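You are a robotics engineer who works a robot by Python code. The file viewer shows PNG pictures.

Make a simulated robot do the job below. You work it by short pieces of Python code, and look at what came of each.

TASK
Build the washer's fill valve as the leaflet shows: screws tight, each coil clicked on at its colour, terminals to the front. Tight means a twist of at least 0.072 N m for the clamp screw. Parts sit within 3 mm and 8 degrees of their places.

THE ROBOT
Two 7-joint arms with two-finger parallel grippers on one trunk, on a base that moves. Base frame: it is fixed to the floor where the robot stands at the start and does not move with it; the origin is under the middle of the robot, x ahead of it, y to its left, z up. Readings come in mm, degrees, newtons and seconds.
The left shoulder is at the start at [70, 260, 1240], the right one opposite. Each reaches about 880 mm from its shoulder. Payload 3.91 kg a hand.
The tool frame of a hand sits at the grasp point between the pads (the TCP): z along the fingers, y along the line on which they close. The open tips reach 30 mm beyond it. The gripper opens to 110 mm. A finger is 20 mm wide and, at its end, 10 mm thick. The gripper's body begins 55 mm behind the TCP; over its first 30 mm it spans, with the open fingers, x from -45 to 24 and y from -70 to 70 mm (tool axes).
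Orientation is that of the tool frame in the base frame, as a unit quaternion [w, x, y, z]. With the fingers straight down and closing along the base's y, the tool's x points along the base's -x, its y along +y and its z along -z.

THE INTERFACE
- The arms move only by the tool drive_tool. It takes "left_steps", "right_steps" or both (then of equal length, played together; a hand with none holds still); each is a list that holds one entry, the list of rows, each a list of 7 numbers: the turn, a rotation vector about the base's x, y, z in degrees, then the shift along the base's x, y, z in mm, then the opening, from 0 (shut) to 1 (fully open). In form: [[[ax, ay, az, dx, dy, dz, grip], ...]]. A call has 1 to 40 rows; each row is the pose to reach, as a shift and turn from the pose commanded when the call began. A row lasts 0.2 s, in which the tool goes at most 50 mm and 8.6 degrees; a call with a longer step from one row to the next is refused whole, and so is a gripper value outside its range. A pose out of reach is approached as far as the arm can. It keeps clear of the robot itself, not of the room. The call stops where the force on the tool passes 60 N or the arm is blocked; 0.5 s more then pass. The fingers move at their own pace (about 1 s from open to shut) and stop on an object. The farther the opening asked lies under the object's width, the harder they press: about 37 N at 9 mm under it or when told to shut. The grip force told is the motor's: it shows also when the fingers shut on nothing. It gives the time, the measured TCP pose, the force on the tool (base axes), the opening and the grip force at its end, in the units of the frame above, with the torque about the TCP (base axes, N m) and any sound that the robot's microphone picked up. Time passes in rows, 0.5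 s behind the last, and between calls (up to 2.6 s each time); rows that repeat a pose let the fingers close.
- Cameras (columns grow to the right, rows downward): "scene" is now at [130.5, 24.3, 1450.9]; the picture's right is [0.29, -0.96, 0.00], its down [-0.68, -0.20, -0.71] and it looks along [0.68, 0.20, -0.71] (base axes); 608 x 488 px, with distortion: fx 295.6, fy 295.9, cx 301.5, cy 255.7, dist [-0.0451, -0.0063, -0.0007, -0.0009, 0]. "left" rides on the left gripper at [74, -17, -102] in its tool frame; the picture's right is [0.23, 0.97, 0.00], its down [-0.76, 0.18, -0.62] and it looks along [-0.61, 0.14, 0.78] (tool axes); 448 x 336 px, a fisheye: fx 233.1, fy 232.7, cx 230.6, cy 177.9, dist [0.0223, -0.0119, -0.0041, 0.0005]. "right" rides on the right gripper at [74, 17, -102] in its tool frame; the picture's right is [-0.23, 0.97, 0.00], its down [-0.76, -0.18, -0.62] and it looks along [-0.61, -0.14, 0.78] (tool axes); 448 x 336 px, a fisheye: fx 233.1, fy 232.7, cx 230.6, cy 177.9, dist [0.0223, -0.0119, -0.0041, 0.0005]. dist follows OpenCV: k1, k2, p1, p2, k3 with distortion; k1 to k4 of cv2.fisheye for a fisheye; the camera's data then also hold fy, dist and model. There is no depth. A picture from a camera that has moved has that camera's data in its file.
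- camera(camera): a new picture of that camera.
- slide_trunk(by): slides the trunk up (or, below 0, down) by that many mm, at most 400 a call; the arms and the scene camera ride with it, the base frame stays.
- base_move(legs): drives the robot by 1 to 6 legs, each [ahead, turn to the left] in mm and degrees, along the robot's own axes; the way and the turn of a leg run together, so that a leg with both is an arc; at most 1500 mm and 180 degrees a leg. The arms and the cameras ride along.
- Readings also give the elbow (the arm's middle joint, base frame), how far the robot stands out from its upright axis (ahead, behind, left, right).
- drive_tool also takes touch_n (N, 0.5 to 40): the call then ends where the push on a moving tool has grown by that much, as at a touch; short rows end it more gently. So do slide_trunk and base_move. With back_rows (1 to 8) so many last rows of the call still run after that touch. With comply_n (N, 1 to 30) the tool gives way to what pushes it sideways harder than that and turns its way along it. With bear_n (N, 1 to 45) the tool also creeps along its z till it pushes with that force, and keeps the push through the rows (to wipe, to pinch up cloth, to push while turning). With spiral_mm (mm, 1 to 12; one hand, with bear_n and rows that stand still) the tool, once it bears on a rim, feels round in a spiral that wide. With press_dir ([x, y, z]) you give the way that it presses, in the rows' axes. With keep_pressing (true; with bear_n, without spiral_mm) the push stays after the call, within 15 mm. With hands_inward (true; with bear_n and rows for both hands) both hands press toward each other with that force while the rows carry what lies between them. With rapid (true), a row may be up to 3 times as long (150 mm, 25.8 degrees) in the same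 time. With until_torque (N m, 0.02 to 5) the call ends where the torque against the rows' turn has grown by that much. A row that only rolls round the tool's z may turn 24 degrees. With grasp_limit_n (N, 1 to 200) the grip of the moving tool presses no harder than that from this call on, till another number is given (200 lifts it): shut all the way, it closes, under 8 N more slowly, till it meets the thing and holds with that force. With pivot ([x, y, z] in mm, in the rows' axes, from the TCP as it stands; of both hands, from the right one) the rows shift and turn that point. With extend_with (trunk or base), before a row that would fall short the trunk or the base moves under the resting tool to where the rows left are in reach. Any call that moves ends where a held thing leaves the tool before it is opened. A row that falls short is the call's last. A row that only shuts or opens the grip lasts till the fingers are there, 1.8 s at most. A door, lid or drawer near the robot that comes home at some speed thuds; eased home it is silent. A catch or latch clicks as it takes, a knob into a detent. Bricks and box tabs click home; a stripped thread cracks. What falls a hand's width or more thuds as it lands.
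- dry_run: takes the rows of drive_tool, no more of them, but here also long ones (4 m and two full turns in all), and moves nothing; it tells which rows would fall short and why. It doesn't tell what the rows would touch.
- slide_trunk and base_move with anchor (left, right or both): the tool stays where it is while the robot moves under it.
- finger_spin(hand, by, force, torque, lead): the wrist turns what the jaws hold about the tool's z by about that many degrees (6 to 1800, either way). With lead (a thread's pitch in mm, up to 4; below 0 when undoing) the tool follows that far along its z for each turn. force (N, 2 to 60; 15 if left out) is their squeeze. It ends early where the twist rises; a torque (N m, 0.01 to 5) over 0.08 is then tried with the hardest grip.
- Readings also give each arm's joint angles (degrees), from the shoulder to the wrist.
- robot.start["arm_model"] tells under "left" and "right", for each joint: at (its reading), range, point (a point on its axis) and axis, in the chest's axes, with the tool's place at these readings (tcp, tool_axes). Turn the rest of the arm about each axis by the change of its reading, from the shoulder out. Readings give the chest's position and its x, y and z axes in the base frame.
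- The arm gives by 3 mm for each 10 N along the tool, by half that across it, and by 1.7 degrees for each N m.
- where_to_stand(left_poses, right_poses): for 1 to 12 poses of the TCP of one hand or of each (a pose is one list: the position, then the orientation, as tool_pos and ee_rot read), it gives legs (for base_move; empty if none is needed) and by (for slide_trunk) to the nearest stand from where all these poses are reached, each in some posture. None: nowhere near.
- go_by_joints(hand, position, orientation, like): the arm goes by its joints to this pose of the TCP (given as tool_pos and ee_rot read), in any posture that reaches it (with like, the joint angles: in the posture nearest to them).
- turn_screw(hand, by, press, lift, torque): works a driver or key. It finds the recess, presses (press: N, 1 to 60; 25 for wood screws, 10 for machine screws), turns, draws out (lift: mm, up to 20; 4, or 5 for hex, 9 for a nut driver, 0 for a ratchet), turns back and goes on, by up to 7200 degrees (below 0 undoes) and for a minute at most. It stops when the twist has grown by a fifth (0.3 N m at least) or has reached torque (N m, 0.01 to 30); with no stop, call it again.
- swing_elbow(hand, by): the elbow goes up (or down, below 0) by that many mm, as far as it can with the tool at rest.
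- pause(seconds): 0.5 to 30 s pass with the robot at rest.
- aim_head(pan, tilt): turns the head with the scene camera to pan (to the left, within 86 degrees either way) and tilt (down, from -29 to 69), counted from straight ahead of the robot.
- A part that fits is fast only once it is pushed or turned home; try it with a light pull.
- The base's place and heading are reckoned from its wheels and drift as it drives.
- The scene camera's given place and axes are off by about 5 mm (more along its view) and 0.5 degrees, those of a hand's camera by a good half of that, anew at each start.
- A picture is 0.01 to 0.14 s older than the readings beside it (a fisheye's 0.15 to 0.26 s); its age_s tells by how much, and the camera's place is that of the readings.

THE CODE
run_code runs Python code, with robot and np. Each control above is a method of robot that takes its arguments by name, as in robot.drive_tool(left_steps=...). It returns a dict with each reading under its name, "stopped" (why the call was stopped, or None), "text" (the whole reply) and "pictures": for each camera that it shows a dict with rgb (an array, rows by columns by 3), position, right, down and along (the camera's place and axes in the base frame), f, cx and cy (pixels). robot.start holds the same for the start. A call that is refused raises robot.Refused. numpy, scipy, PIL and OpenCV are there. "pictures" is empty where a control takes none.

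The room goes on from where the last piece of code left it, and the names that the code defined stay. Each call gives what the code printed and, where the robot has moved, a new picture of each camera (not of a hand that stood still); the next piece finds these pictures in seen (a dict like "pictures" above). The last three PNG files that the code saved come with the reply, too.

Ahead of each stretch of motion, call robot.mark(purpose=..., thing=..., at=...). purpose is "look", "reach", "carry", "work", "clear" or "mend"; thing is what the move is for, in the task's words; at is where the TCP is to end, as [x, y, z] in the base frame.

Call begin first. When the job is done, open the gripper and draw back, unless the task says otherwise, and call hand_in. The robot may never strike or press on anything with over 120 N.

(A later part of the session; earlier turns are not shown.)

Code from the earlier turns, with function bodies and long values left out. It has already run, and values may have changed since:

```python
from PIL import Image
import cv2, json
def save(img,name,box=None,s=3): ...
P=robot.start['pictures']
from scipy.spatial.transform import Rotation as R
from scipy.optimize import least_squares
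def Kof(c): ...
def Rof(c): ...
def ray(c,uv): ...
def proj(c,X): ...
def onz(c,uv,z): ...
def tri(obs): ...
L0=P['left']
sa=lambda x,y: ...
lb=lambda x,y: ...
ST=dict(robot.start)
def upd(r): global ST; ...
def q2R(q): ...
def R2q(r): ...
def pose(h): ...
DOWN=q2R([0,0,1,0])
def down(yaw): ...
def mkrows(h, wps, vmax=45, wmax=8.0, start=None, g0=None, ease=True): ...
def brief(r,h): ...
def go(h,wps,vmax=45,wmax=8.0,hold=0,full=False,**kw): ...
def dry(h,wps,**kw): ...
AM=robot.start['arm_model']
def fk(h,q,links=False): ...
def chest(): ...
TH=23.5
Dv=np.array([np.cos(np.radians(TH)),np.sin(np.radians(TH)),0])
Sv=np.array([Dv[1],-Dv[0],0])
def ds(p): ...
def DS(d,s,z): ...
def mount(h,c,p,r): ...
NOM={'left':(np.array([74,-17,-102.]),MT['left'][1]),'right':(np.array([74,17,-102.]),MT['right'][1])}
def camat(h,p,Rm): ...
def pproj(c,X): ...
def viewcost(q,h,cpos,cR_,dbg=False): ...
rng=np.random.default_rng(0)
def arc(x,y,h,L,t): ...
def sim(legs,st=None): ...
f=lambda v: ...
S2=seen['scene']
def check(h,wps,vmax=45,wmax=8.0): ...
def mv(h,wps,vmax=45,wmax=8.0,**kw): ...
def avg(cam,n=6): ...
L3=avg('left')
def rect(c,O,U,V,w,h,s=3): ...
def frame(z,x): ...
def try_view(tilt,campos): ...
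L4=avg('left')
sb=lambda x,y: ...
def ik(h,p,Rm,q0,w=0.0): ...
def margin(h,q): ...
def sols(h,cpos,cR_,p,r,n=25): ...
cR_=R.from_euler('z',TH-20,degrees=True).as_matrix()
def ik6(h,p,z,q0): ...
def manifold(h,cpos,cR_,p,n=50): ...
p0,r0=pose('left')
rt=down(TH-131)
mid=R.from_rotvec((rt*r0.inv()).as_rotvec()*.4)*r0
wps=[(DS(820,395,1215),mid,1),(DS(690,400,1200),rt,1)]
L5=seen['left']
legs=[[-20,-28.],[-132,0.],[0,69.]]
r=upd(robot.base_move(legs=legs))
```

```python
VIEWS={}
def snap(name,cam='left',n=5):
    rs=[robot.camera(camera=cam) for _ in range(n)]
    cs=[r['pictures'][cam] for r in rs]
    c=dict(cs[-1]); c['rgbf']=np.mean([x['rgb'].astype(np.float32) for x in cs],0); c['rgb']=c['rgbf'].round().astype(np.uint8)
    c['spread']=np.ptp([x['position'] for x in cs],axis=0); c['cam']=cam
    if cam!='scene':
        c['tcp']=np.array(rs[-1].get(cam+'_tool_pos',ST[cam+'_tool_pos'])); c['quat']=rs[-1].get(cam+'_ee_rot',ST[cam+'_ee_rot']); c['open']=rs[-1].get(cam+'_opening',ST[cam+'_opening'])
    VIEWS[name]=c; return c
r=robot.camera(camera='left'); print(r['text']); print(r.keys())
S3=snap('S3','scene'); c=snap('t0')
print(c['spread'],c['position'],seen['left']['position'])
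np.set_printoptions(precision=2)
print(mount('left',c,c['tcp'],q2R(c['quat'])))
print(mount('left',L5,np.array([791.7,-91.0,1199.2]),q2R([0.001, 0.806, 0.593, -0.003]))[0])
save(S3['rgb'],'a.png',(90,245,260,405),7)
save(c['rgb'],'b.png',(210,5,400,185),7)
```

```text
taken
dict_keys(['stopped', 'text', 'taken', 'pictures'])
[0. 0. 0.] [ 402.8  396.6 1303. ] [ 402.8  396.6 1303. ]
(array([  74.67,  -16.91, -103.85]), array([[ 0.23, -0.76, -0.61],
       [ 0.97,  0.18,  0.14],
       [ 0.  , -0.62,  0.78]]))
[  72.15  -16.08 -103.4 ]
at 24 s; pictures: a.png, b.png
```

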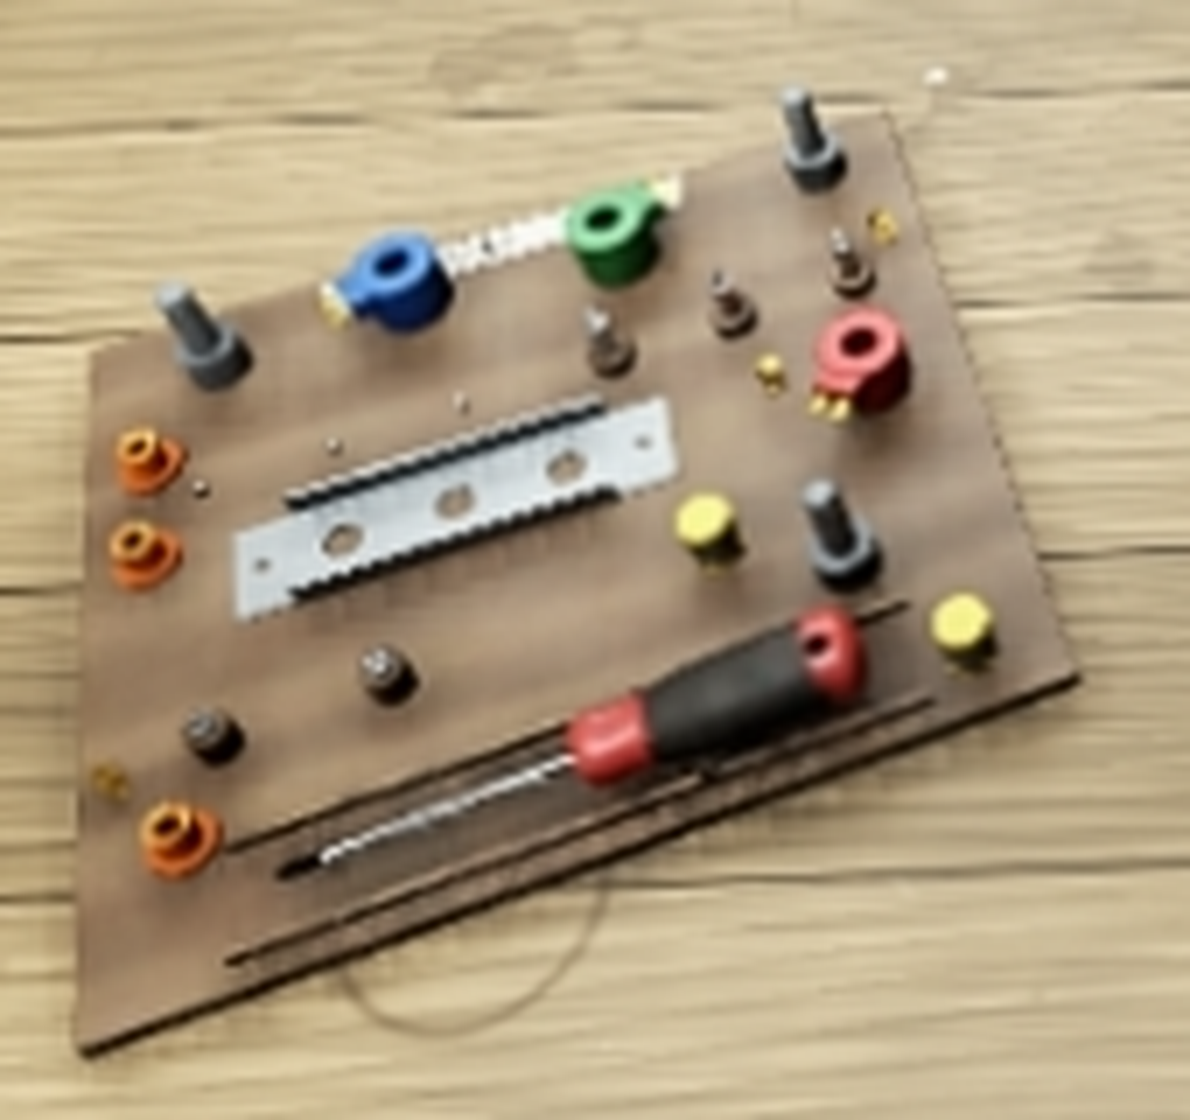

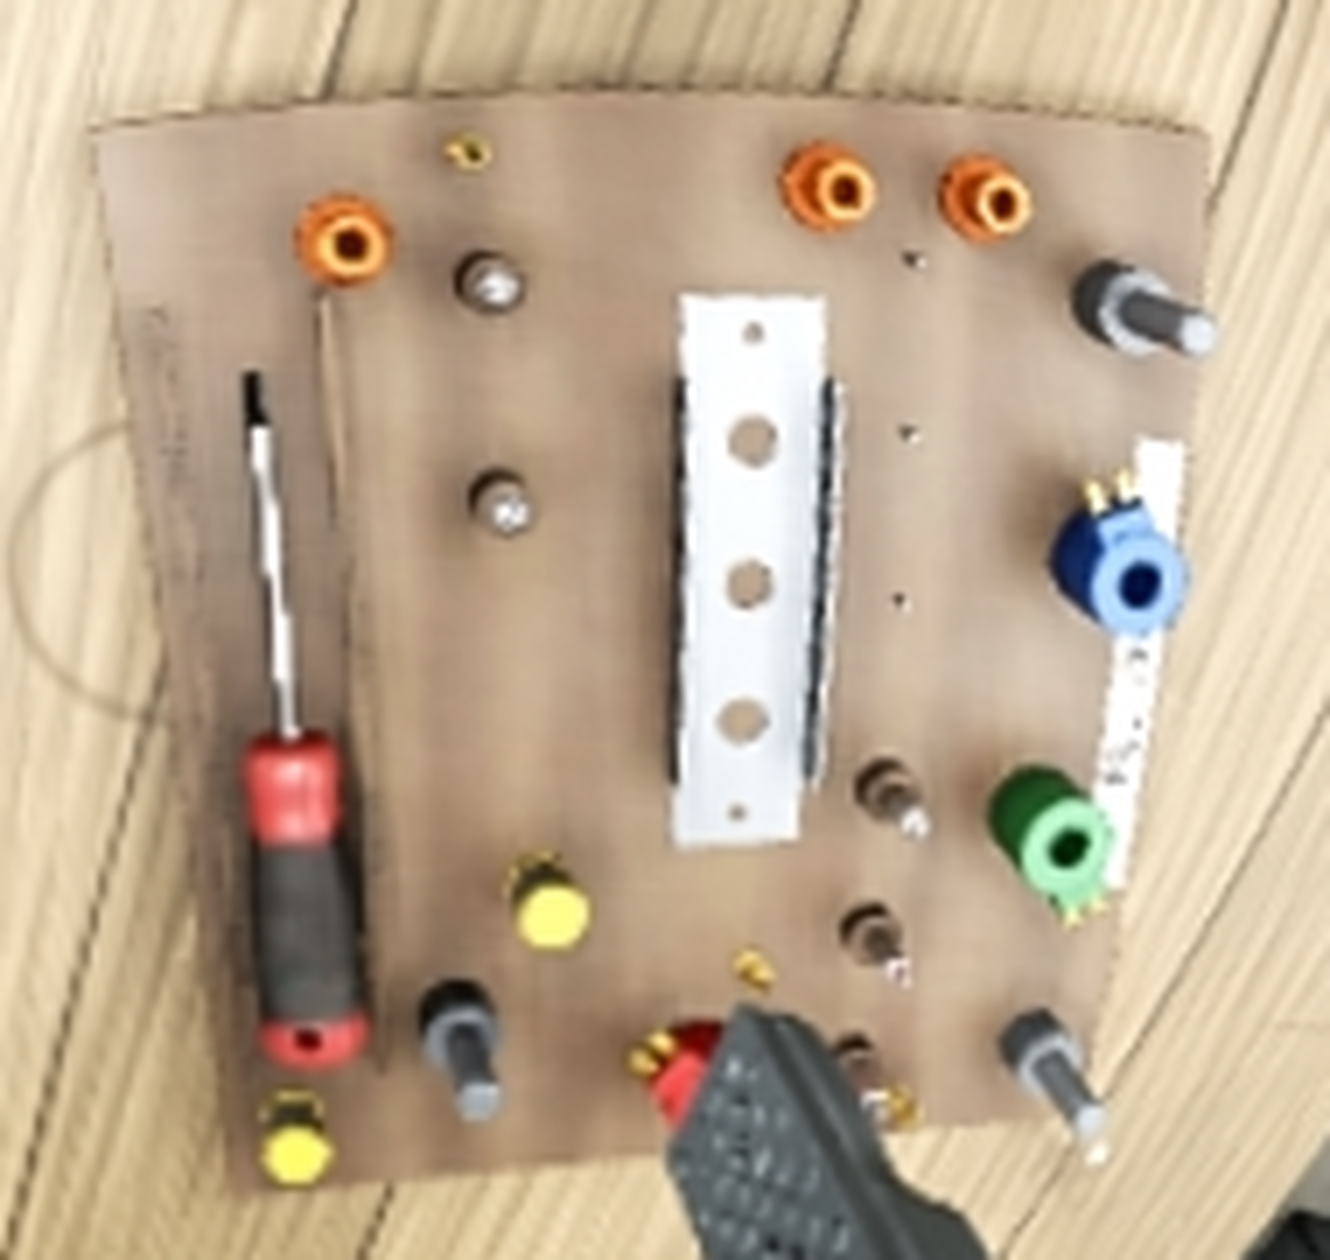

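```python
s3=lambda x,y:(90+x/7-.5,245+y/7-.5); t0=lambda x,y:(210+x/7-.5,5+y/7-.5)
prs={'orA':((167,824),(350,243)),'orC':((131,541),(846,192)),'orB':((137,446),(1003,202)),'tube1':((173,294),(1196,336)),'tube2':((794,97),(1088,1118)),'tube3':((820,490),(480,1097)),'scr1':((203,727),(497,285)),'scr2':((377,663),(510,513)),'h1':((342,540),(752,441)),'h2':((455,502),(749,584)),'h3':((565,465),(743,722)),'sh1':((262,565),(753,332)),'sh2':((643,442),(737,812)),'blue':((393,262),(1138,585)),'green':((603,218),(1069,846)),'yel1':((705,518),(552,915)),'yel2':((962,619),(297,1154)),'pin1':((594,314),(915,824)),'pin2':((718,273),(899,968)),'c1':((84,1050),(92,130)),'c2':((90,352),(1207,131)),'c3':((1078,675),(232,1195)),'dtip':((279,874),(251,372)),'dhole':((818,643),(308,1040))}
T0=VIEWS['t0']; RP={}
for k,(a,b) in prs.items():
    X,e=tri([(S3,s3(*a)),(T0,t0(*b))]); RP[k]=X; print(k,ds(X),e)
cn=camat('left',np.zeros(3),np.eye(3))
im=cv2.resize(T0['rgb'],None,fx=4,fy=4,interpolation=cv2.INTER_LANCZOS4)
def dot(im,uv,s,o=(0,0),col=(255,0,0),r=2):
    for u in np.reshape(uv,(-1,2)): cv2.circle(im,(int(round(((u[0]-o[0]+.5)*s-.5)*16)),int(round(((u[1]-o[1]+.5)*s-.5)*16))),int(r*16),col,-1,cv2.LINE_AA,4)
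dot(im,proj(cn,[[x,y,z] for x in(-10,10) for y in(-65,-55,55,65) for z in(30,)]),4,r=3)
dot(im,proj(cn,[[x,y,z] for x in(-10,10) for y in(-55,55) for z in(20,10,0,-10,-20)]),4,col=(0,255,0),r=3)
Image.fromarray(im[380:950,250:1600]).save('a.png')
```

```text
orA [ 581.7  -181.65  879.88] [array([ 0., -0.]), array([-0., -0.])]
orC [ 696.27 -239.1   882.35] [array([ 0.2, -0.3]), array([-0.4, -0.3])]
orB [ 739.97 -255.43  881.65] [array([-0.,  0.]), array([0., 0.])]
tube1 [ 788.64 -244.47  916.32] [array([-0.,  0.]), array([0., 0.])]
tube2 [889.31 -14.23 914.4 ] [array([-0. ,  0.6]), array([0.6, 0.5])]
tube3 [686.88  33.53 914.41] [array([-0.2,  0.7]), array([0.6, 0.5])]
scr1 [ 619.23 -182.71  879.6 ] [array([ 0.2, -0.3]), array([-0.4, -0.3])]
scr2 [ 641.46 -125.97  882.45] [array([ 0.1, -0.2]), array([-0.2, -0.2])]
h1 [ 702.54 -164.88  869.14] [array([ 0., -0.]), array([-0.1, -0. ])]
h2 [ 718.37 -125.75  868.83] [array([-0.1,  0.2]), array([0.2, 0.1])]
h3 [733.58 -86.16 869.69] [array([-0.1,  0.3]), array([0.3, 0.2])]
sh1 [ 692.44 -193.39  867.93] [array([-0. ,  0.1]), array([0.1, 0.1])]
sh2 [744.72 -58.23 868.14] [array([-0.1,  0.3]), array([0.3, 0.2])]
blue [ 820.21 -173.64  894.59] [array([-0.1,  0.3]), array([0.3, 0.3])]
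green [842.   -91.37 893.38] [array([-0.1,  0.4]), array([0.5, 0.4])]
yel1 [694.72 -17.23 887.76] [array([-0.1,  0.4]), array([0.4, 0.3])]
yel2 [648.24  85.55 887.47] [array([-0.2,  0.5]), array([0.5, 0.4])]
pin1 [787.56 -80.83 895.17] [array([-0.2,  0.7]), array([0.8, 0.6])]
pin2 [807.43 -34.9  894.44] [array([-0.1,  0.8]), array([0.9, 0.7])]
c1 [ 512.9  -193.11  858.75] [array([ 0.2, -0.2]), array([-0.2, -0.2])]
c2 [ 800.79 -308.39  865.54] [array([ 0., -0.]), array([-0., -0.])]
c3 [638.6  124.89 862.66] [array([-0.1,  0.4]), array([0.3, 0.3])]
dtip [ 567.84 -141.24  870.23] [array([ 0.1, -0.1]), array([-0.2, -0.1])]
dhole [635.77  37.98 896.26] [array([-0.1,  0.3]), array([0.3, 0.2])]
at 24 s; pictures: a.png
```

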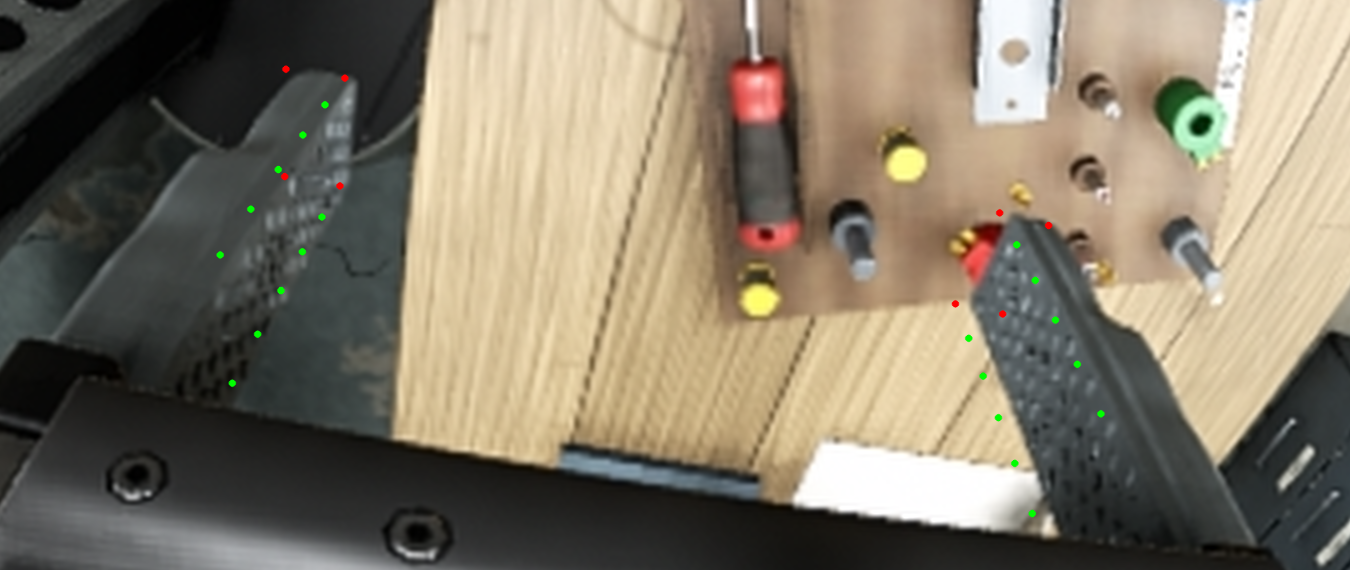

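```python
np.set_printoptions(precision=1)
YAW=TH-90
WR=down(YAW)
tgt=DS(610,-185,1020)
robot.mark(purpose='reach',thing='diaphragm',at=list(RP['orA']+[0,0,20]))
r=mv('left',[(tgt,WR,0.6)])
c=snap('t1'); np.set_printoptions(precision=2); print(mount('left',c,c['tcp'],q2R(c['quat']))[0],ds(c['tcp']),ST['left_joint angles'],ST['chest position'])
save(c['rgb'],'a.png',(100,0,448,220),4.5)
```

```text
left t=25.8 pos [ 485.1  413.5 1020.5] rot [  0.   -0.4 -66.2] F [0.1, 0.4, 0.5] T [0.04, -0.01, -0.01] open 65.9 gf 0.0 stop: None
[  74.84  -15.58 -102.53] [ 609.75 -185.77 1020.5 ] [-27.3, 113.1, -12.6, 116.8, -44.0, 1.7, 50.0] [209.0, -169.2, 1340.8]
at 26 s; pictures: scene, left, a.png
```

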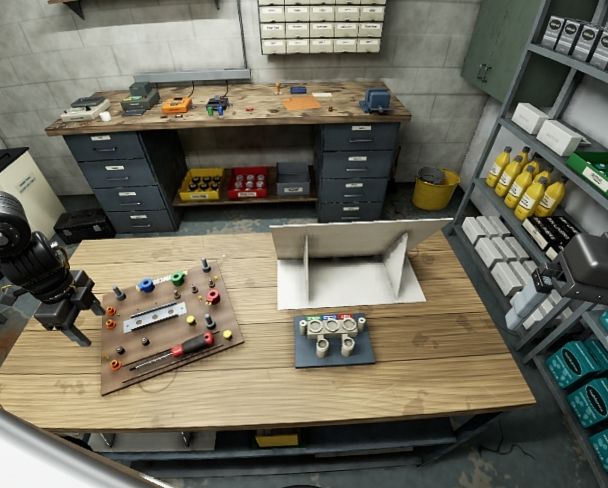

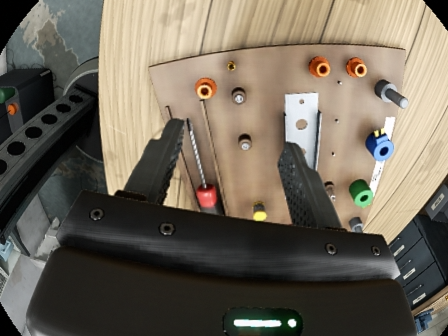

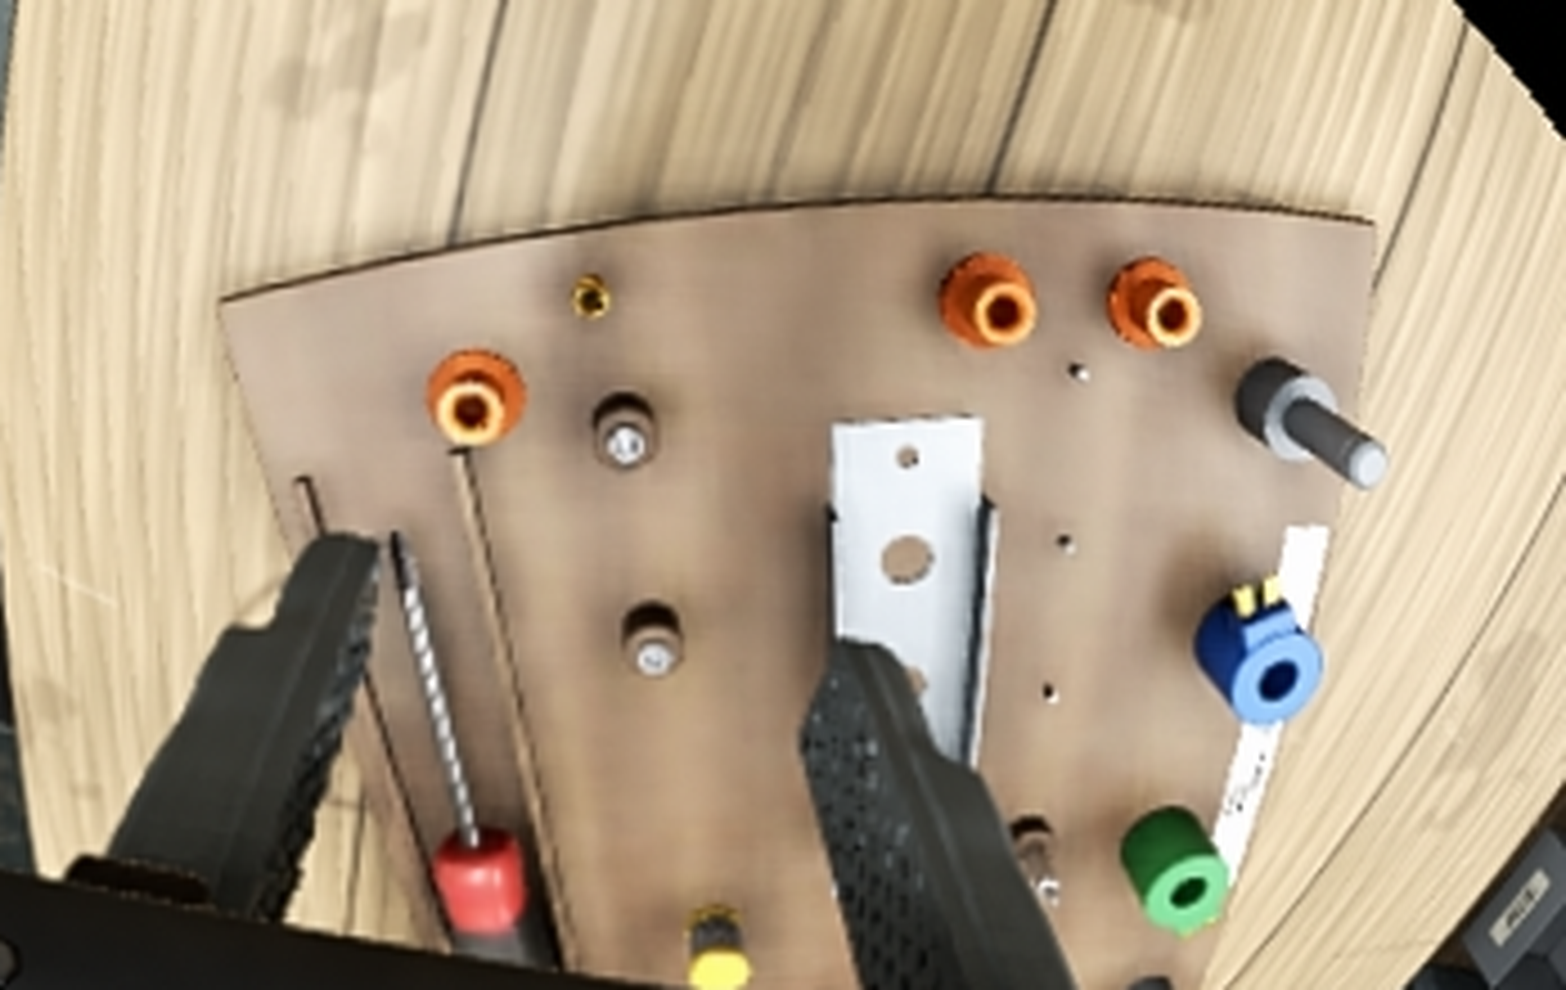

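```python
T1=VIEWS['t1']; t1=lambda x,y:(100+x/4.5-.5,y/4.5-.5)
o1={'orA':(470,412),'orC':(1002,312),'orB':(1172,315),'tube1':(1369,467),'scr1':(625,443),'scr2':(655,660),'h1':(907,559),'sh1':(907,457),'blue':(1275,680),'green':(1189,889),'c1':(221,300),'c2':(1376,221)}
for k,a in o1.items():
    X,e=tri([(T1,t1(*a)),(T0,t0(*prs[k][1]))]); print(k,ds(X),e,ds(onz(T1,t1(*a),RP[k][2])))
r=mv('left',[(RP['orA']*[1,1,0]+[0,0,935],WR,0.28)])
c=snap('t2'); print(mount('left',c,c['tcp'],q2R(c['quat']))[0],ds(c['tcp']),ST['left_joint angles'],ST['chest position'])
save(c['rgb'],'a.png',(130,20,448,230),5)
```

```text
orA [ 582.86 -181.01  877.85] [array([-0.7, -0.6]), array([0.4, 0.4])] [ 583.77 -181.14  879.88]
orC [ 699.59 -239.31  877.69] [array([-0.4, -0.1]), array([0.3, 0.1])] [ 698.08 -239.79  882.35]
orB [ 739.32 -255.59  884.44] [array([-0.7,  0.1]), array([ 0.4, -0.1])] [ 741.85 -255.98  881.65]
tube1 [ 787.39 -245.33  919.65] [array([-1.1,  0.4]), array([ 0.7, -0.3])] [ 791.88 -246.18  916.32]
scr1 [ 620.7  -182.09  880.16] [array([-0.6, -0.4]), array([0.4, 0.3])] [ 621.53 -181.58  879.6 ]
scr2 [ 643.24 -125.39  881.45] [array([-0.8, -0.4]), array([0.5, 0.3])] [ 644.11 -125.62  882.45]
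h1 [ 706.06 -164.49  863.93] [array([-0.9, -0.3]), array([0.6, 0.2])] [ 705.08 -166.41  869.14]
sh1 [ 693.72 -193.52  866.94] [array([-0.9, -0.3]), array([0.5, 0.2])] [ 694.47 -193.76  867.93]
blue [ 820.87 -174.34  893.6 ] [array([-0.7,  0.1]), array([ 0.5, -0.1])] [ 821.   -175.18  894.59]
green [843.05 -91.84 891.71] [array([-0.8, -0. ]), array([ 0.6, -0. ])] [842.82 -93.34 893.38]
c1 [ 513.38 -192.71  856.96] [array([-0.1, -0.1]), array([0. , 0.1])] [ 513.99 -193.08  858.75]
c2 [ 795.82 -307.25  874.42] [array([-0.6,  0.5]), array([ 0.3, -0.3])] [ 803.63 -309.93  865.54]
left t=27.0 pos [461.3 400.1 935.9] rot [ -0.2   0.6 -66.6] F [0.3, -0.6, 0.0] T [0.0, -0.02, 0.01] open 30.3 gf 0.0 stop: None
[  71.76  -17.94 -102.21] [ 582.58 -182.97  935.9 ] [-51.1, 107.8, 0.1, 114.4, -37.8, -8.3, 47.8] [208.7, -169.5, 1341.2]
at 27 s; pictures: scene, left, a.png
```

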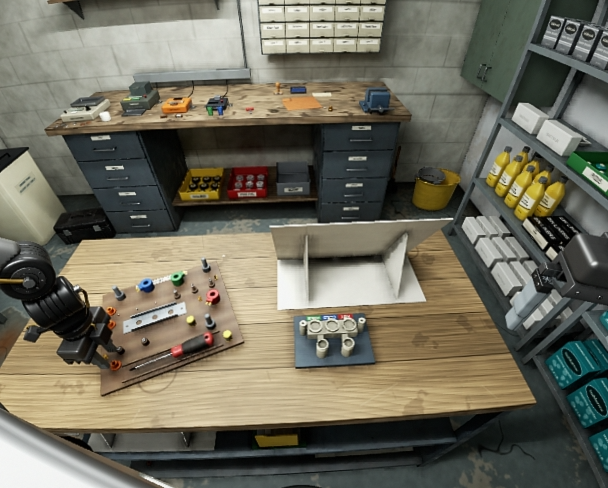

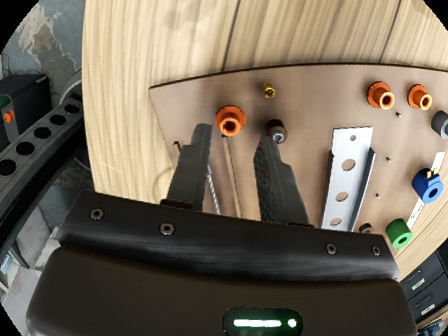

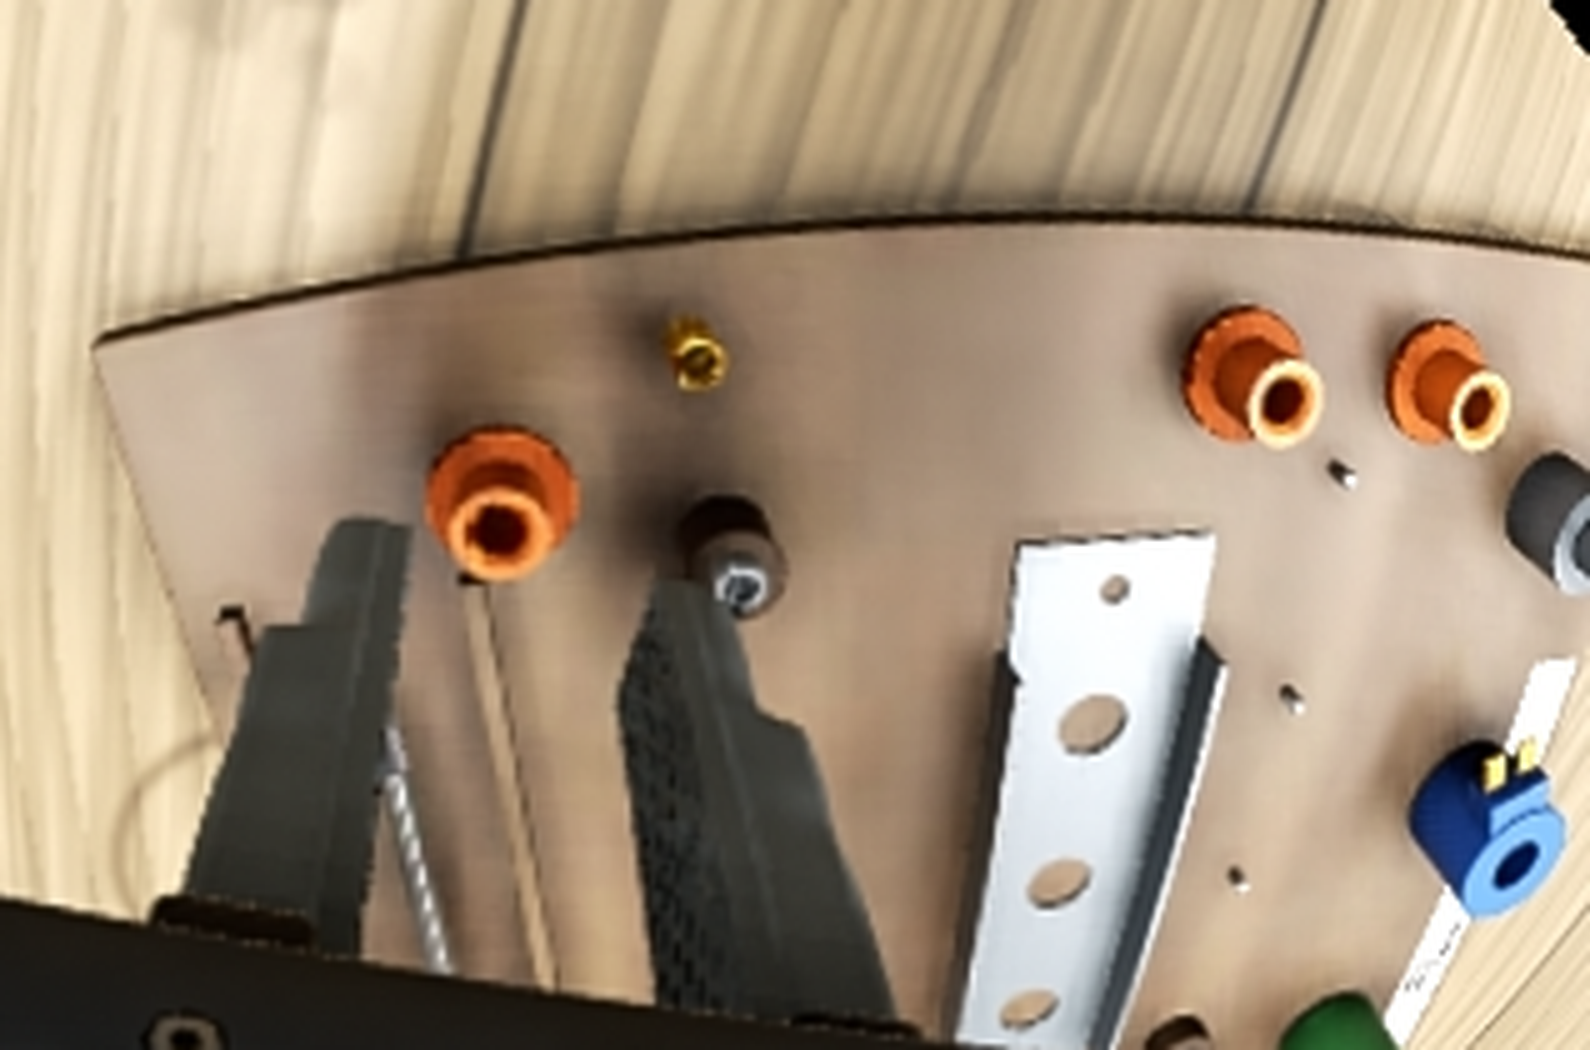

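```python
az,ti=np.radians(13.1),np.radians(38.52)
al=np.array([-np.sin(ti)*np.cos(az),np.sin(ti)*np.sin(az),np.cos(ti)]); ri=np.array([np.sin(az),np.cos(az),0]); MR={'left':np.array([ri,np.cross(al,ri),al]).T}
al2=al*[1,-1,1]; ri2=ri*[-1,1,1]; MR['right']=np.array([ri2,np.cross(al2,ri2),al2]).T
def implied(c,h='left'):
    Rh=Rof(c)@MR[h].T; return c['position']-Rh@NOM[h][0],R.from_matrix(Rh)
def rerr(r,ref): 
    v=np.degrees((r*ref.inv()).as_rotvec()); return ds(v)
print('start',implied(L0)[0],rerr(implied(L0)[1],DOWN))
for n in('t0','t1','t2'):
    c=VIEWS[n]; p,r_=implied(c); print(n,'cam',ds(p),rerr(r_,WR),'read',ds(c['tcp']),rerr(q2R(c['quat']),WR))
cp,cR=chest(); p,RR=fk('left',ST['left_joint angles']); print('fk',ds(cR@p+cp),rerr(R.from_matrix(cR@RR),WR))
print(repr(ST['left_ee_rot']),repr(ST['left_tool_pos']),repr(VIEWS['t2']['right']))
```

```text
start [ 461.24  392.44 1120.87] [ 0.05 -0.02 -0.03]
t0 cam [ 545.48 -128.98 1201.24] [-0.24 -0.24  1.06] read [ 545.51 -128.32 1199.4 ] [-0.22 -0.13  1.  ]
t1 cam [ 611.14 -186.92 1020.81] [-0.13  0.13  0.39] read [ 609.75 -185.77 1020.5 ] [-0.29  0.19  0.33]
t2 cam [ 581.36 -180.55  936.19] [ 0.27 -0.6  -0.17] read [ 582.58 -182.97  935.9 ] [ 0.35 -0.51 -0.09]
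fk [ 582.26 -181.31  935.93] [ 0.32 -0.45 -0.12]
[-0.005, 0.549, 0.836, -0.002] [461.3, 400.1, 935.9] array([ 0.8 ,  0.59, -0.01])
at 27 s; pictures: none, as the robot has not moved
```

```python
from scipy.ndimage import map_coordinates, gaussian_filter1d
def lin(c):
    if 'lin' not in c: c['lin']=np.array(c.get('rgbf',c['rgb']),float)
    return c['lin']
def samp(c,uv):
    im=lin(c); return np.stack([map_coordinates(im[...,k],[uv[...,1],uv[...,0]],order=1,mode='nearest') for k in range(3)],-1)
def edgepts(c,X,r,w,pol,ang,ch=None):
    rr=np.arange(-w,w+1e-6,w/15)+r
    dirs=np.cos(ang)[:,None]*Dv+np.sin(ang)[:,None]*Sv
    pts=X+dirs[:,None,:]*rr[None,:,None]
    v=samp(c,proj(c,pts.reshape(-1,3)).reshape(len(ang),len(rr),2))
    pxs=np.linalg.norm(X-c['position'])/c['f']
    g=gaussian_filter1d(v,max(.5*pxs/(w/15),.6),axis=1,order=1,mode='nearest')
    g=(g@np.array(ch if ch is not None else [.33,.33,.33]))*pol if pol else np.linalg.norm(g,axis=2)
    i=np.clip(g.argmax(1),1,len(rr)-2); k=np.arange(len(ang)); a,b,d=g[k,i-1],g[k,i],g[k,i+1]
    off=np.clip(.5*(a-d)/np.minimum(a-2*b+d,-1e-9),-1,1)
    ok=(b>0.3*np.percentile(b,70))&(g.argmax(1)>0)&(g.argmax(1)<len(rr)-1)
    return (X+dirs*(rr[i]+off*w/15)[:,None])[ok]
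def fitc(c,X,r,pol=0,w=None,arc=(0,360),ch=None,fixr=False,it=4):
    # arc in degrees from +d toward +s
    X=np.array(X,float); pxs=np.linalg.norm(X-c['position'])/c['f']; w=w or max(1.3,1.8*pxs); ang=np.radians(np.linspace(*arc,60,endpoint=False)); r0=r
    for k in range(it):
        E=edgepts(c,X,r,min(w if k<2 else w*.75,r*.9),pol,ang,ch)
        o=least_squares(lambda v:np.linalg.norm(E[:,:2]-v[:2],axis=1)-(r0 if fixr else v[2]),np.r_[X[:2],r],loss='soft_l1',f_scale=.15*pxs)
        X[:2]=o.x[:2]; r=r0 if fixr else o.x[2]
    return X,r,float(np.sqrt(np.mean(o.fun**2))),len(E)
FE={'orA':(3.7,1),'orB':(3.7,1),'orC':(3.7,1),'h1':(6.3,1),'h2':(6.3,1),'h3':(6.3,1),'sh1':(2.6,1),'sh2':(2.6,1),'blue':(6,1),'green':(6,1),'tube1':(5,-1),'yel1':(10,-1),'yel2':(10,-1),'tube3':(5,-1),'tube2':(5,-1)}
t2=lambda x,y:(130+x/5-.5,20+y/5-.5)
o2={'orA':(497,529),'orC':(1283,401),'orB':(1478,405),'h1':(1092,724),'h2':(1059,882),'h3':(1029,1009),'sh1':(1114,589),'blue':(1517,864)}
OBS={}
for vn,dd,fn in [('t0',{k:v[1] for k,v in prs.items()},t0),('t1',o1,t1),('t2',o2,t2)]:
    c=VIEWS[vn]
    for k,a in dd.items():
        if k not in FE: continue
        X,rr,e,n=fitc(c,onz(c,fn(*a),RP[k][2]),FE[k][0],FE[k][1]); OBS[vn,k]=proj(c,X); print(vn,k,ds(X),'r %.2f e %.2f n %d'%(rr,e,n),OBS[vn,k]-fn(*a))
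```

```text
t0 orA [ 582.21 -181.14  879.88] r 4.08 e 0.16 n 60 [0.18 0.33]
t0 orC [ 697.28 -238.92  882.35] r 4.16 e 0.24 n 60 [ 0.05 -0.03]
t0 orB [ 740.36 -254.91  881.65] r 4.01 e 0.25 n 60 [0.08 0.33]
t0 tube1 [ 788.4  -245.03  916.32] r 4.78 e 0.38 n 50 [ 0.06 -0.29]
t0 tube2 [887.07 -15.4  914.4 ] r 4.60 e 0.41 n 43 [ 0.19 -0.12]
t0 tube3 [685.38  34.37 914.41] r 6.37 e 0.49 n 60 [-0.19  0.7 ]
t0 h1 [ 703.11 -164.75  869.14] r 7.24 e 0.28 n 60 [0.19 0.12]
t0 h2 [ 718.17 -125.62  868.83] r 7.18 e 0.31 n 60 [0.06 0.17]
t0 h3 [732.67 -86.61 869.69] r 7.41 e 0.41 n 60 [-0.02 -0.09]
t0 sh1 [ 692.5  -193.26  867.93] r 2.88 e 0.21 n 60 [0.1  0.16]
t0 sh2 [743.85 -58.29 868.14] r 2.58 e 0.14 n 60 [-0.06  0.1 ]
t0 blue [ 820.03 -173.95  894.59] r 7.08 e 0.20 n 60 [0.34 0.1 ]
t0 green [840.81 -90.96 893.38] r 6.79 e 0.29 n 60 [-0.02  0.37]
t0 yel1 [694.58 -17.2  887.76] r 10.09 e 0.28 n 60 [0.31 0.31]
t0 yel2 [647.14  85.38 887.47] r 10.34 e 0.61 n 60 [0.01 0.24]
t1 orA [ 583.99 -181.26  879.88] r 4.27 e 0.22 n 60 [ 0.23 -0.07]
t1 orC [ 698.68 -239.56  882.35] r 4.46 e 0.16 n 60 [0.41 0.37]
t1 orB [ 742.23 -255.84  881.65] r 4.43 e 0.18 n 60 [0.22 0.23]
t1 tube1 [ 790.52 -246.62  916.32] r 5.32 e 0.53 n 52 [-0.58 -0.76]
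t1 h1 [ 705.32 -165.97  869.14] r 7.48 e 0.17 n 60 [0.04 0.36]
t1 sh1 [ 694.8  -193.56  867.93] r 2.92 e 0.11 n 60 [0.19 0.22]
t1 blue [ 822.53 -175.16  894.59] r 7.05 e 0.19 n 60 [0.75 0.29]
t1 green [843.83 -91.8  893.38] r 7.01 e 0.27 n 60 [-0.06  0.82]
t2 orA [ 580.21 -180.5   879.88] r 4.41 e 0.26 n 60 [0.59 0.38]
t2 orC [ 692.86 -238.36  882.35] r 4.19 e 0.16 n 60 [-0.    0.07]
t2 orB [ 735.64 -254.01  881.65] r 4.07 e 0.21 n 60 [-0.22  0.81]
t2 h1 [ 699.43 -165.74  869.14] r 7.28 e 0.17 n 60 [0.19 0.29]
t2 h2 [ 714.41 -126.62  868.83] r 7.38 e 0.21 n 60 [0.04 0.5 ]
t2 h3 [728.39 -89.14 869.69] r 7.33 e 0.26 n 60 [-0.06  0.26]
t2 sh1 [ 689.65 -192.91  867.93] r 2.99 e 0.12 n 60 [0.28 0.22]
t2 blue [ 813.42 -175.33  894.59] r 6.84 e 0.29 n 60 [-0.1   0.26]
at 27 s; pictures: none, as the robot has not moved
```

```python
GROUP={'orA':'or','orB':'or','orC':'or','h1':'pl','h2':'pl','h3':'pl','sh1':'pl','sh2':'pl','blue':'co','green':'co','red':'co','tube1':'tu','tube2':'tu','tube3':'tu','yel1':'ye','yel2':'ye','pg1':'pg','pg2':'pg','pg3':'pg','scr1':'sc','scr2':'sc','ch1':'ch','ch2':'ch','ch3':'ch','po1':'po','po2':'po','in1':'in','in2':'in'}
SIG={}
def cam_with(c,p,Rm):
    d={k:c[k] for k in c if k not in('position','right','down','along')}; d['position']=p; d['right'],d['down'],d['along']=Rm.T; return d
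def fproj(c,p,Rm,X):
    q=(X-p)@Rm; r=np.hypot(q[:,0],q[:,1])+1e-12; th=np.arctan2(r,q[:,2]); k=c['dist']
    if c['model']!='fisheye': return proj(cam_with(c,p,Rm),X)
    td=th*(1+k[0]*th**2+k[1]*th**4+k[2]*th**6+k[3]*th**8)
    return np.c_[c['f']*td*q[:,0]/r+c['cx'],c['fy']*td*q[:,1]/r+c['cy']]
rod=lambda v:cv2.Rodrigues(np.radians(np.array(v,float)))[0]
CAM={}; MAP=dict(RP); MERR=np.zeros(6)
def ba(views=None,verbose=True,sp=1.0,sr=.35):
    global MERR
    views=views or sorted({v for v,k in OBS},key=list(VIEWS).index)
    ob={v:[k for (vv,k) in OBS if vv==v] for v in views}
    keys=sorted({k for v in views for k in ob[v]}); gs=sorted({GROUP.get(k,k) for k in keys})
    gi=np.array([gs.index(GROUP.get(k,k)) for k in keys]); nv,nk=len(views),len(keys)
    z0=np.array([np.mean([MAP[k][2] for k in keys if GROUP.get(k,k)==g]) for g in gs]); xy0=np.array([MAP[k][:2] for k in keys])
    x0=np.r_[MERR,np.zeros(6*nv),xy0.ravel(),z0]
    base={v:(np.array(VIEWS[v]['position']),Rof(VIEWS[v])) for v in views}
    idx={v:[keys.index(k) for k in ob[v]] for v in views}; uv={v:np.array([OBS[v,k] for k in ob[v]]) for v in views}; sg={v:np.array([SIG.get((v,k),SIG.get(k,.15)) for k in ob[v]])[:,None] for v in views}
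    def unpack(x):
        X=np.c_[x[6+6*nv:6+6*nv+2*nk].reshape(-1,2),x[6+6*nv+2*nk:][gi]]; C={}
        for i,v in enumerate(views):
            e=x[6+6*i:12+6*i]; p,Rm=base[v]; m=x[:6] if VIEWS[v]['cam']=='left' else np.zeros(6)
            Rn=rod(e[3:])@Rm@rod(m[3:]); C[v]=(p+Rm@m[:3]+e[:3],Rn)
        return X,C
    pri=np.concatenate([[2.,2,2,.3,.3,.3]]+[[sp]*3+[sr]*3 if VIEWS[v]['cam']=='left' else [4.]*3+[.6]*3 for v in views])
    def f(x):
        X,C=unpack(x); res=[]
        for v in views:
            e=((fproj(VIEWS[v],*C[v],X[idx[v]])-uv[v])/sg[v]).ravel(); res.append(np.sign(e)*np.sqrt(2*4*(np.sqrt(1+e*e/4)-1)))
        return np.concatenate(res+[x[:6+6*nv]/pri,(x[6+6*nv+2*nk:]-z0)/20])
    o=least_squares(f,x0,method='lm'); X,C=unpack(o.x); MERR=o.x[:6]
    for k,x in zip(keys,X): MAP[k]=x
    for i,v in enumerate(views):
        CAM[v]=cam_with(VIEWS[v],*C[v]); e=fproj(VIEWS[v],*C[v],X[idx[v]])-uv[v]
        if verbose: print(v,'dpos',ds(o.x[6+6*i:9+6*i]),'drot',ds(o.x[9+6*i:12+6*i]),'rms %.2f'%np.sqrt((e**2).mean()),[(k,*np.round(a,1)) for k,a in zip(ob[v],e) if np.abs(a).max()>.5])
    if verbose: print('mount',MERR)
    return keys
for k in('tube1','tube2','tube3'): SIG[k]=.5
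for k in('yel1','yel2'): SIG[k]=.3
# small bright peg tops and tray corners
def blob(c,uv,w=1.6):
    uv=np.array(uv,float); g=lin(c).mean(2)
    for _ in range(3):
        y,x=np.mgrid[int(uv[1])-3:int(uv[1])+5,int(uv[0])-3:int(uv[0])+5]; v=g[y,x]; v=np.maximum(v-np.median(v),0)**2*np.exp(-((x-uv[0])**2+(y-uv[1])**2)/2/w**2)
        uv=np.array([(v*x).sum(),(v*y).sum()])/v.sum()
    return uv
for vn,fn,l in[('t1',t1,[(1082,375),(1069,546),(1052,697)]),('t2',t2,[(1349,480),(1298,704),(1243,885)])]:
    for i,a in enumerate(l): k='pg%d'%(i+1); OBS[vn,k]=blob(VIEWS[vn],fn(*a)); MAP[k]=onz(VIEWS[vn],OBS[vn,k],872); SIG[k]=.3
for vn,uv in[('t0',t0(92,130)),('t1',t1(221,302)),('t2',t2(94,351))]: OBS[vn,'c1']=np.array(uv)
for vn,uv in[('t0',t0(1207,133)),('t1',t1(1376,225))]: OBS[vn,'c2']=np.array(uv)
SIG['c1']=SIG['c2']=.5; GROUP['c1']=GROUP['c2']='tray'
for k in ba(): print(k,ds(MAP[k]))
```

```text
t0 dpos [-0.25  0.11  0.12] drot [-0.08  0.02  0.14] rms 0.08 []
t1 dpos [-0.43  0.09 -0.49] drot [-0.15 -0.37 -0.12] rms 0.16 [('c1', np.float64(-0.2), np.float64(0.8))]
t2 dpos [ 0.68 -0.2   0.39] drot [ 0.05  0.18 -0.01] rms 0.09 []
mount [-0.02  0.04 -0.14 -0.09 -0.11 -0.11]
blue [ 821.43 -173.05  891.17]
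c1 [ 512.56 -191.74  864.38]
c2 [ 800.37 -306.99  864.38]
green [841.7  -89.73 891.17]
h1 [ 703.54 -163.54  865.76]
h2 [ 718.63 -123.79  865.76]
h3 [733.86 -84.45 865.76]
orA [ 581.21 -179.6   878.53]
orB [ 740.55 -254.18  878.53]
orC [ 697.3  -237.96  878.53]
pg1 [ 728.74 -229.45  869.12]
pg2 [ 747.51 -182.08  869.12]
pg3 [ 766.01 -135.29  869.12]
sh1 [ 692.48 -191.88  865.76]
sh2 [744.49 -56.33 865.76]
tube1 [ 789.78 -244.97  912.57]
tube2 [888.47 -13.91 912.57]
tube3 [686.08  37.03 912.57]
yel1 [694.3  -15.76 887.62]
yel2 [647.11  87.26 887.62]
at 27 s; pictures: none, as the robot has not moved
```

```python
def crop(c,cx,cy,hw,hh,s,gam=1.):
    im=lin(c); x0,y0=int(cx-hw),int(cy-hh)
    M=np.array([[1/s,0,x0+.5/s-.5],[0,1/s,y0+.5/s-.5]])
    o=cv2.warpAffine(im.astype(np.float32),M,(int(2*hw*s),int(2*hh*s)),flags=cv2.INTER_CUBIC|cv2.WARP_INVERSE_MAP)
    return np.ascontiguousarray((255*(np.clip(o,0,255)/255)**gam).astype(np.uint8)),(x0,y0)
def line(im,uv,s,o,col=(0,255,0),closed=False):
    p=((np.array(uv)-o+.5)*s-.5)*16; cv2.polylines(im,[p.round().astype(np.int32)],closed,col,1,cv2.LINE_AA,4)
FO=np.array([74,-17,-102.])
def tcam(h='left'): return cam_with(P[h],FO if h=='left' else FOR,MR[h]@(rod(MERR[3:]) if h=='left' else np.eye(3)))
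def fingerfig(lst,s=12):
    rows=[]
    for sgn in(-1,1):
        row=[]
        for c,op in lst:
            y=sgn*op/2; u=proj(tcam(),[0,y,25]); im,o=crop(c,u[0],u[1],16,24,s,.6)
            line(im,proj(tcam(),[[10,y,0],[10,y,30],[-10,y,30],[-10,y,0]]),s,o); line(im,proj(tcam(),[[10,y,30],[10,y+sgn*10,30],[10,y+sgn*10,10]]),s,o,(255,0,0)); row.append(im); print(sgn,op,o)
        rows.append(np.hstack(row))
    Image.fromarray(np.vstack(rows)).save('a.png')
FL=[(L4,109.9),(L3,109.9),(VIEWS['t1'],65.9),(VIEWS['t2'],30.3)]
fingerfig(FL)
```

```text
-1 109.9 (129, 106)
-1 109.9 (129, 106)
-1 65.9 (163, 112)
-1 30.3 (191, 117)
1 109.9 (292, 139)
1 109.9 (292, 139)
1 65.9 (263, 132)
1 30.3 (237, 127)
at 27 s; pictures: a.png
```

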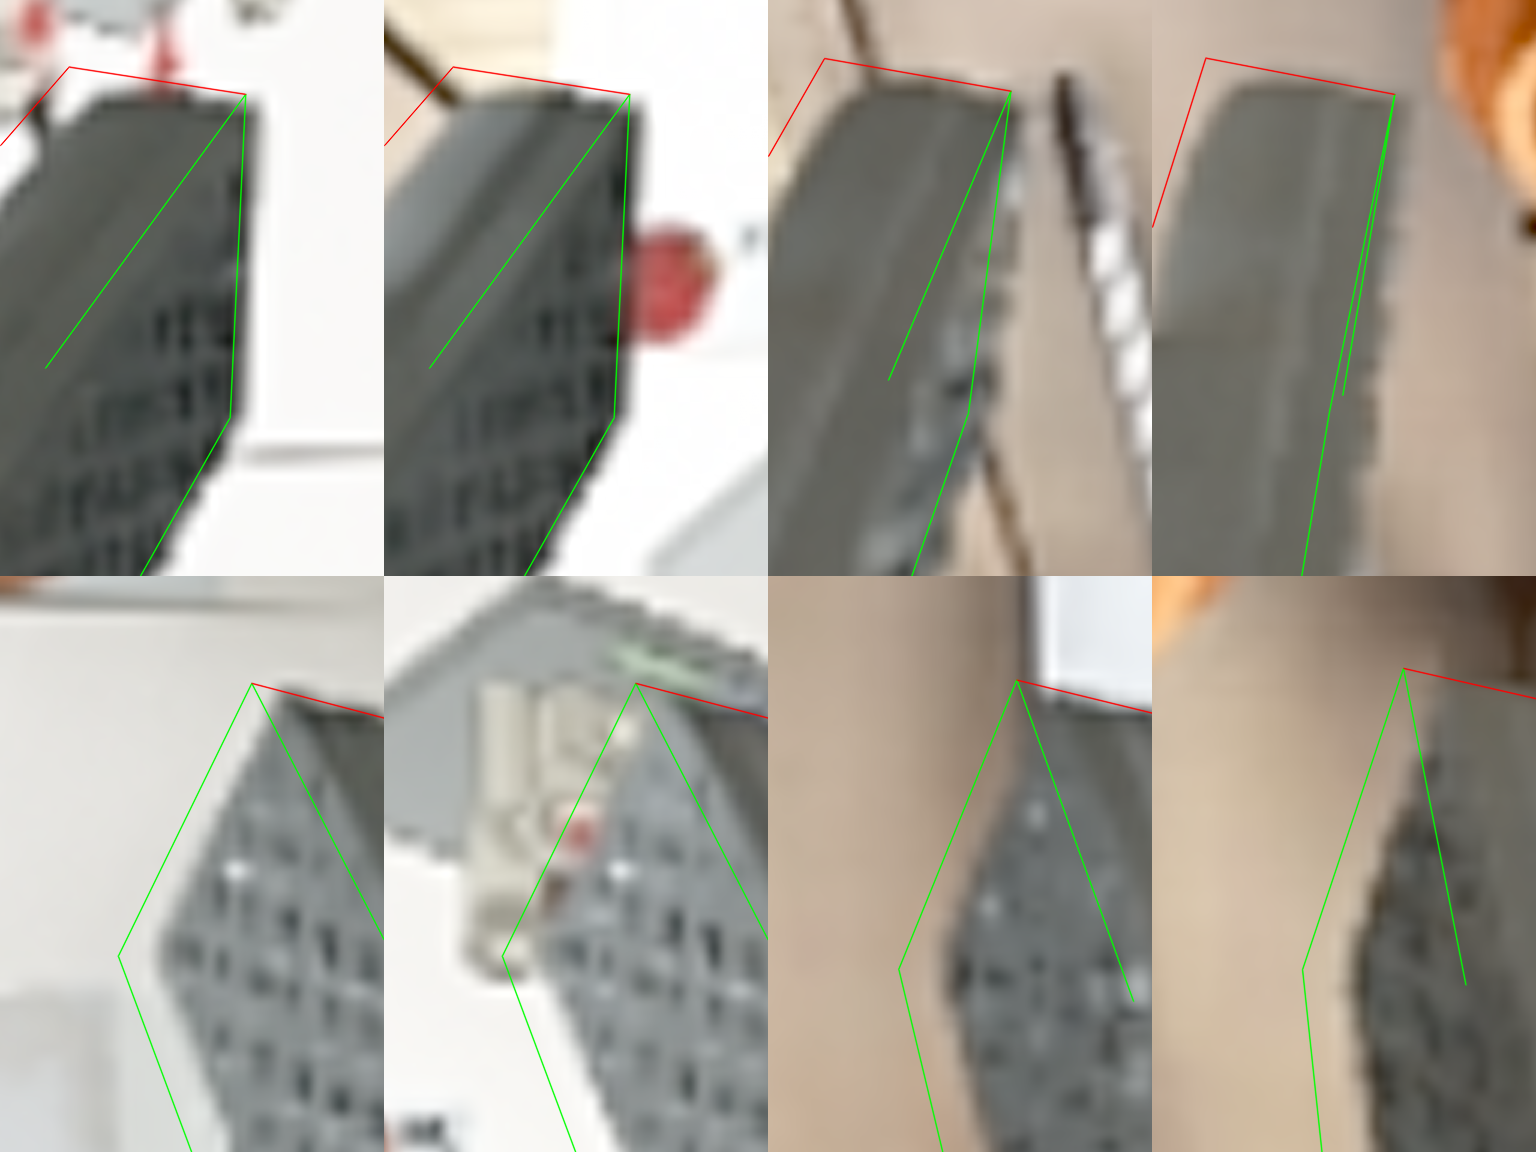

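```python
fo=[((129,106),(258,100),(1,-54.95)),((129,106),(243,420),(-1,-54.95)),((163,112),(258,104),(1,-32.95)),((163,112),(227,420),(-1,-32.95)),((191,117),(260,103),(1,-15.15)),
((292,139),(280,116),(1,54.95)),((292,139),(155,372),(-1,54.95)),((263,132),(277,121),(1,32.95)),((263,132),(172,386),(-1,32.95)),((237,127),(285,106),(1,15.15)),((237,127),(196,394),(-1,15.15))]
def ff(v):
    Rm=MR['left']@rod(MERR[3:]+v[4:7])
    return np.r_[np.concatenate([fproj(L0,v[:3],Rm,np.array([[t[0]*v[3],t[1],30.]]))[0]-(np.array(o)+np.array(u)/12-.5) for o,u,t in fo])/.3,v[4:7]/.25]
o=least_squares(ff,[74,-17,-102,10,0,0,0]); print(o.x,(o.fun*.3).round(1))
FO=o.x[:3].copy(); FR=MR['left']@rod(MERR[3:]+o.x[4:7])
def tcam(h='left'): return cam_with(P[h],FO,FR)
def hand_of(c):
    Rh=Rof(c)@FR.T; return c['position']-Rh@FO,R.from_matrix(Rh)
p,r_=hand_of(CAM['t2']); print('hand',ds(p),rerr(r_,WR),'part in tool',r_.inv().apply(MAP['orA']-p))
def circ(X,r,n=64):
    a=np.linspace(0,2*np.pi,n); return np.array(X)+r*(np.cos(a)[:,None]*Dv+np.sin(a)[:,None]*Sv)
def at(X,z): return np.array([X[0],X[1],z])
def overlay(c,X,rings,hw=22,s=12,gam=.8,cen=None):
    u=proj(c,X if cen is None else cen); im,o=crop(c,u[0],u[1],hw,hw,s,gam)
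    for r,z in rings: line(im,proj(c,circ(at(X,z),r)),s,o,(0,255,255))
    return im
c=CAM['t2']
for k in('orA','orC','orB'):
    print(k,'top outer',fitc(c,MAP[k],7.5,0,arc=(20,160))[1:],'disc')
    for z in(864,866,867,868): X,r_,e,n=fitc(c,at(MAP[k],z),12.5,0,arc=(170,370)); print('  ',z,ds(X-MAP[k])[:2],round(r_,2),round(e,2))
Image.fromarray(np.hstack([overlay(c,MAP[k],[(7.3,878.5),(4.2,878.5),(12.3,867),(12.3,864)],cen=at(MAP[k],872)) for k in('orA','orC','orB')])).save('a.png')
```

```text
[  72.82  -18.66 -100.12    9.43   -0.      0.07    0.32] [ 0.   0.7  0.1 -0.2  0.4  0.  -0.5 -0.6  0.6  0.3  0.4  0.   0.2  0.4  0.3 -0.5 -0.3  0.4 -0.3 -0.2 -0.9 -0.2 -0.   0.1  0.4]
hand [ 583.82 -182.03  938.56] [ 0.27 -0.67  0.04] part in tool [-2.71 -1.9  60.05]
orA top outer (np.float64(5.91515527470836), 0.295107689089819, 57) disc
   864 [0.16 0.55] 12.63 0.24
   866 [0.68 0.99] 12.26 0.27
   867 [0.59 0.56] 12.19 0.27
   868 [0.5  0.12] 12.12 0.27
orC top outer (np.float64(5.8608569853624415), 0.3878362124063164, 58) disc
   864 [1.52 1.63] 14.16 0.31
   866 [1.26 0.5 ] 12.77 0.45
   867 [0.45 0.33] 12.63 0.44
   868 [-0.02  0.61] 12.88 0.41
orB top outer (np.float64(8.319060132611284), 0.19568717974220298, 60) disc
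   864 [ 0.08 -0.5 ] 11.84 0.44
   866 [-0.39 -2.28] 10.45 0.47
   867 [-1.23 -2.14] 10.52 0.47
   868 [-0.32  0.55] 12.81 0.5
at 27 s; pictures: a.png
```

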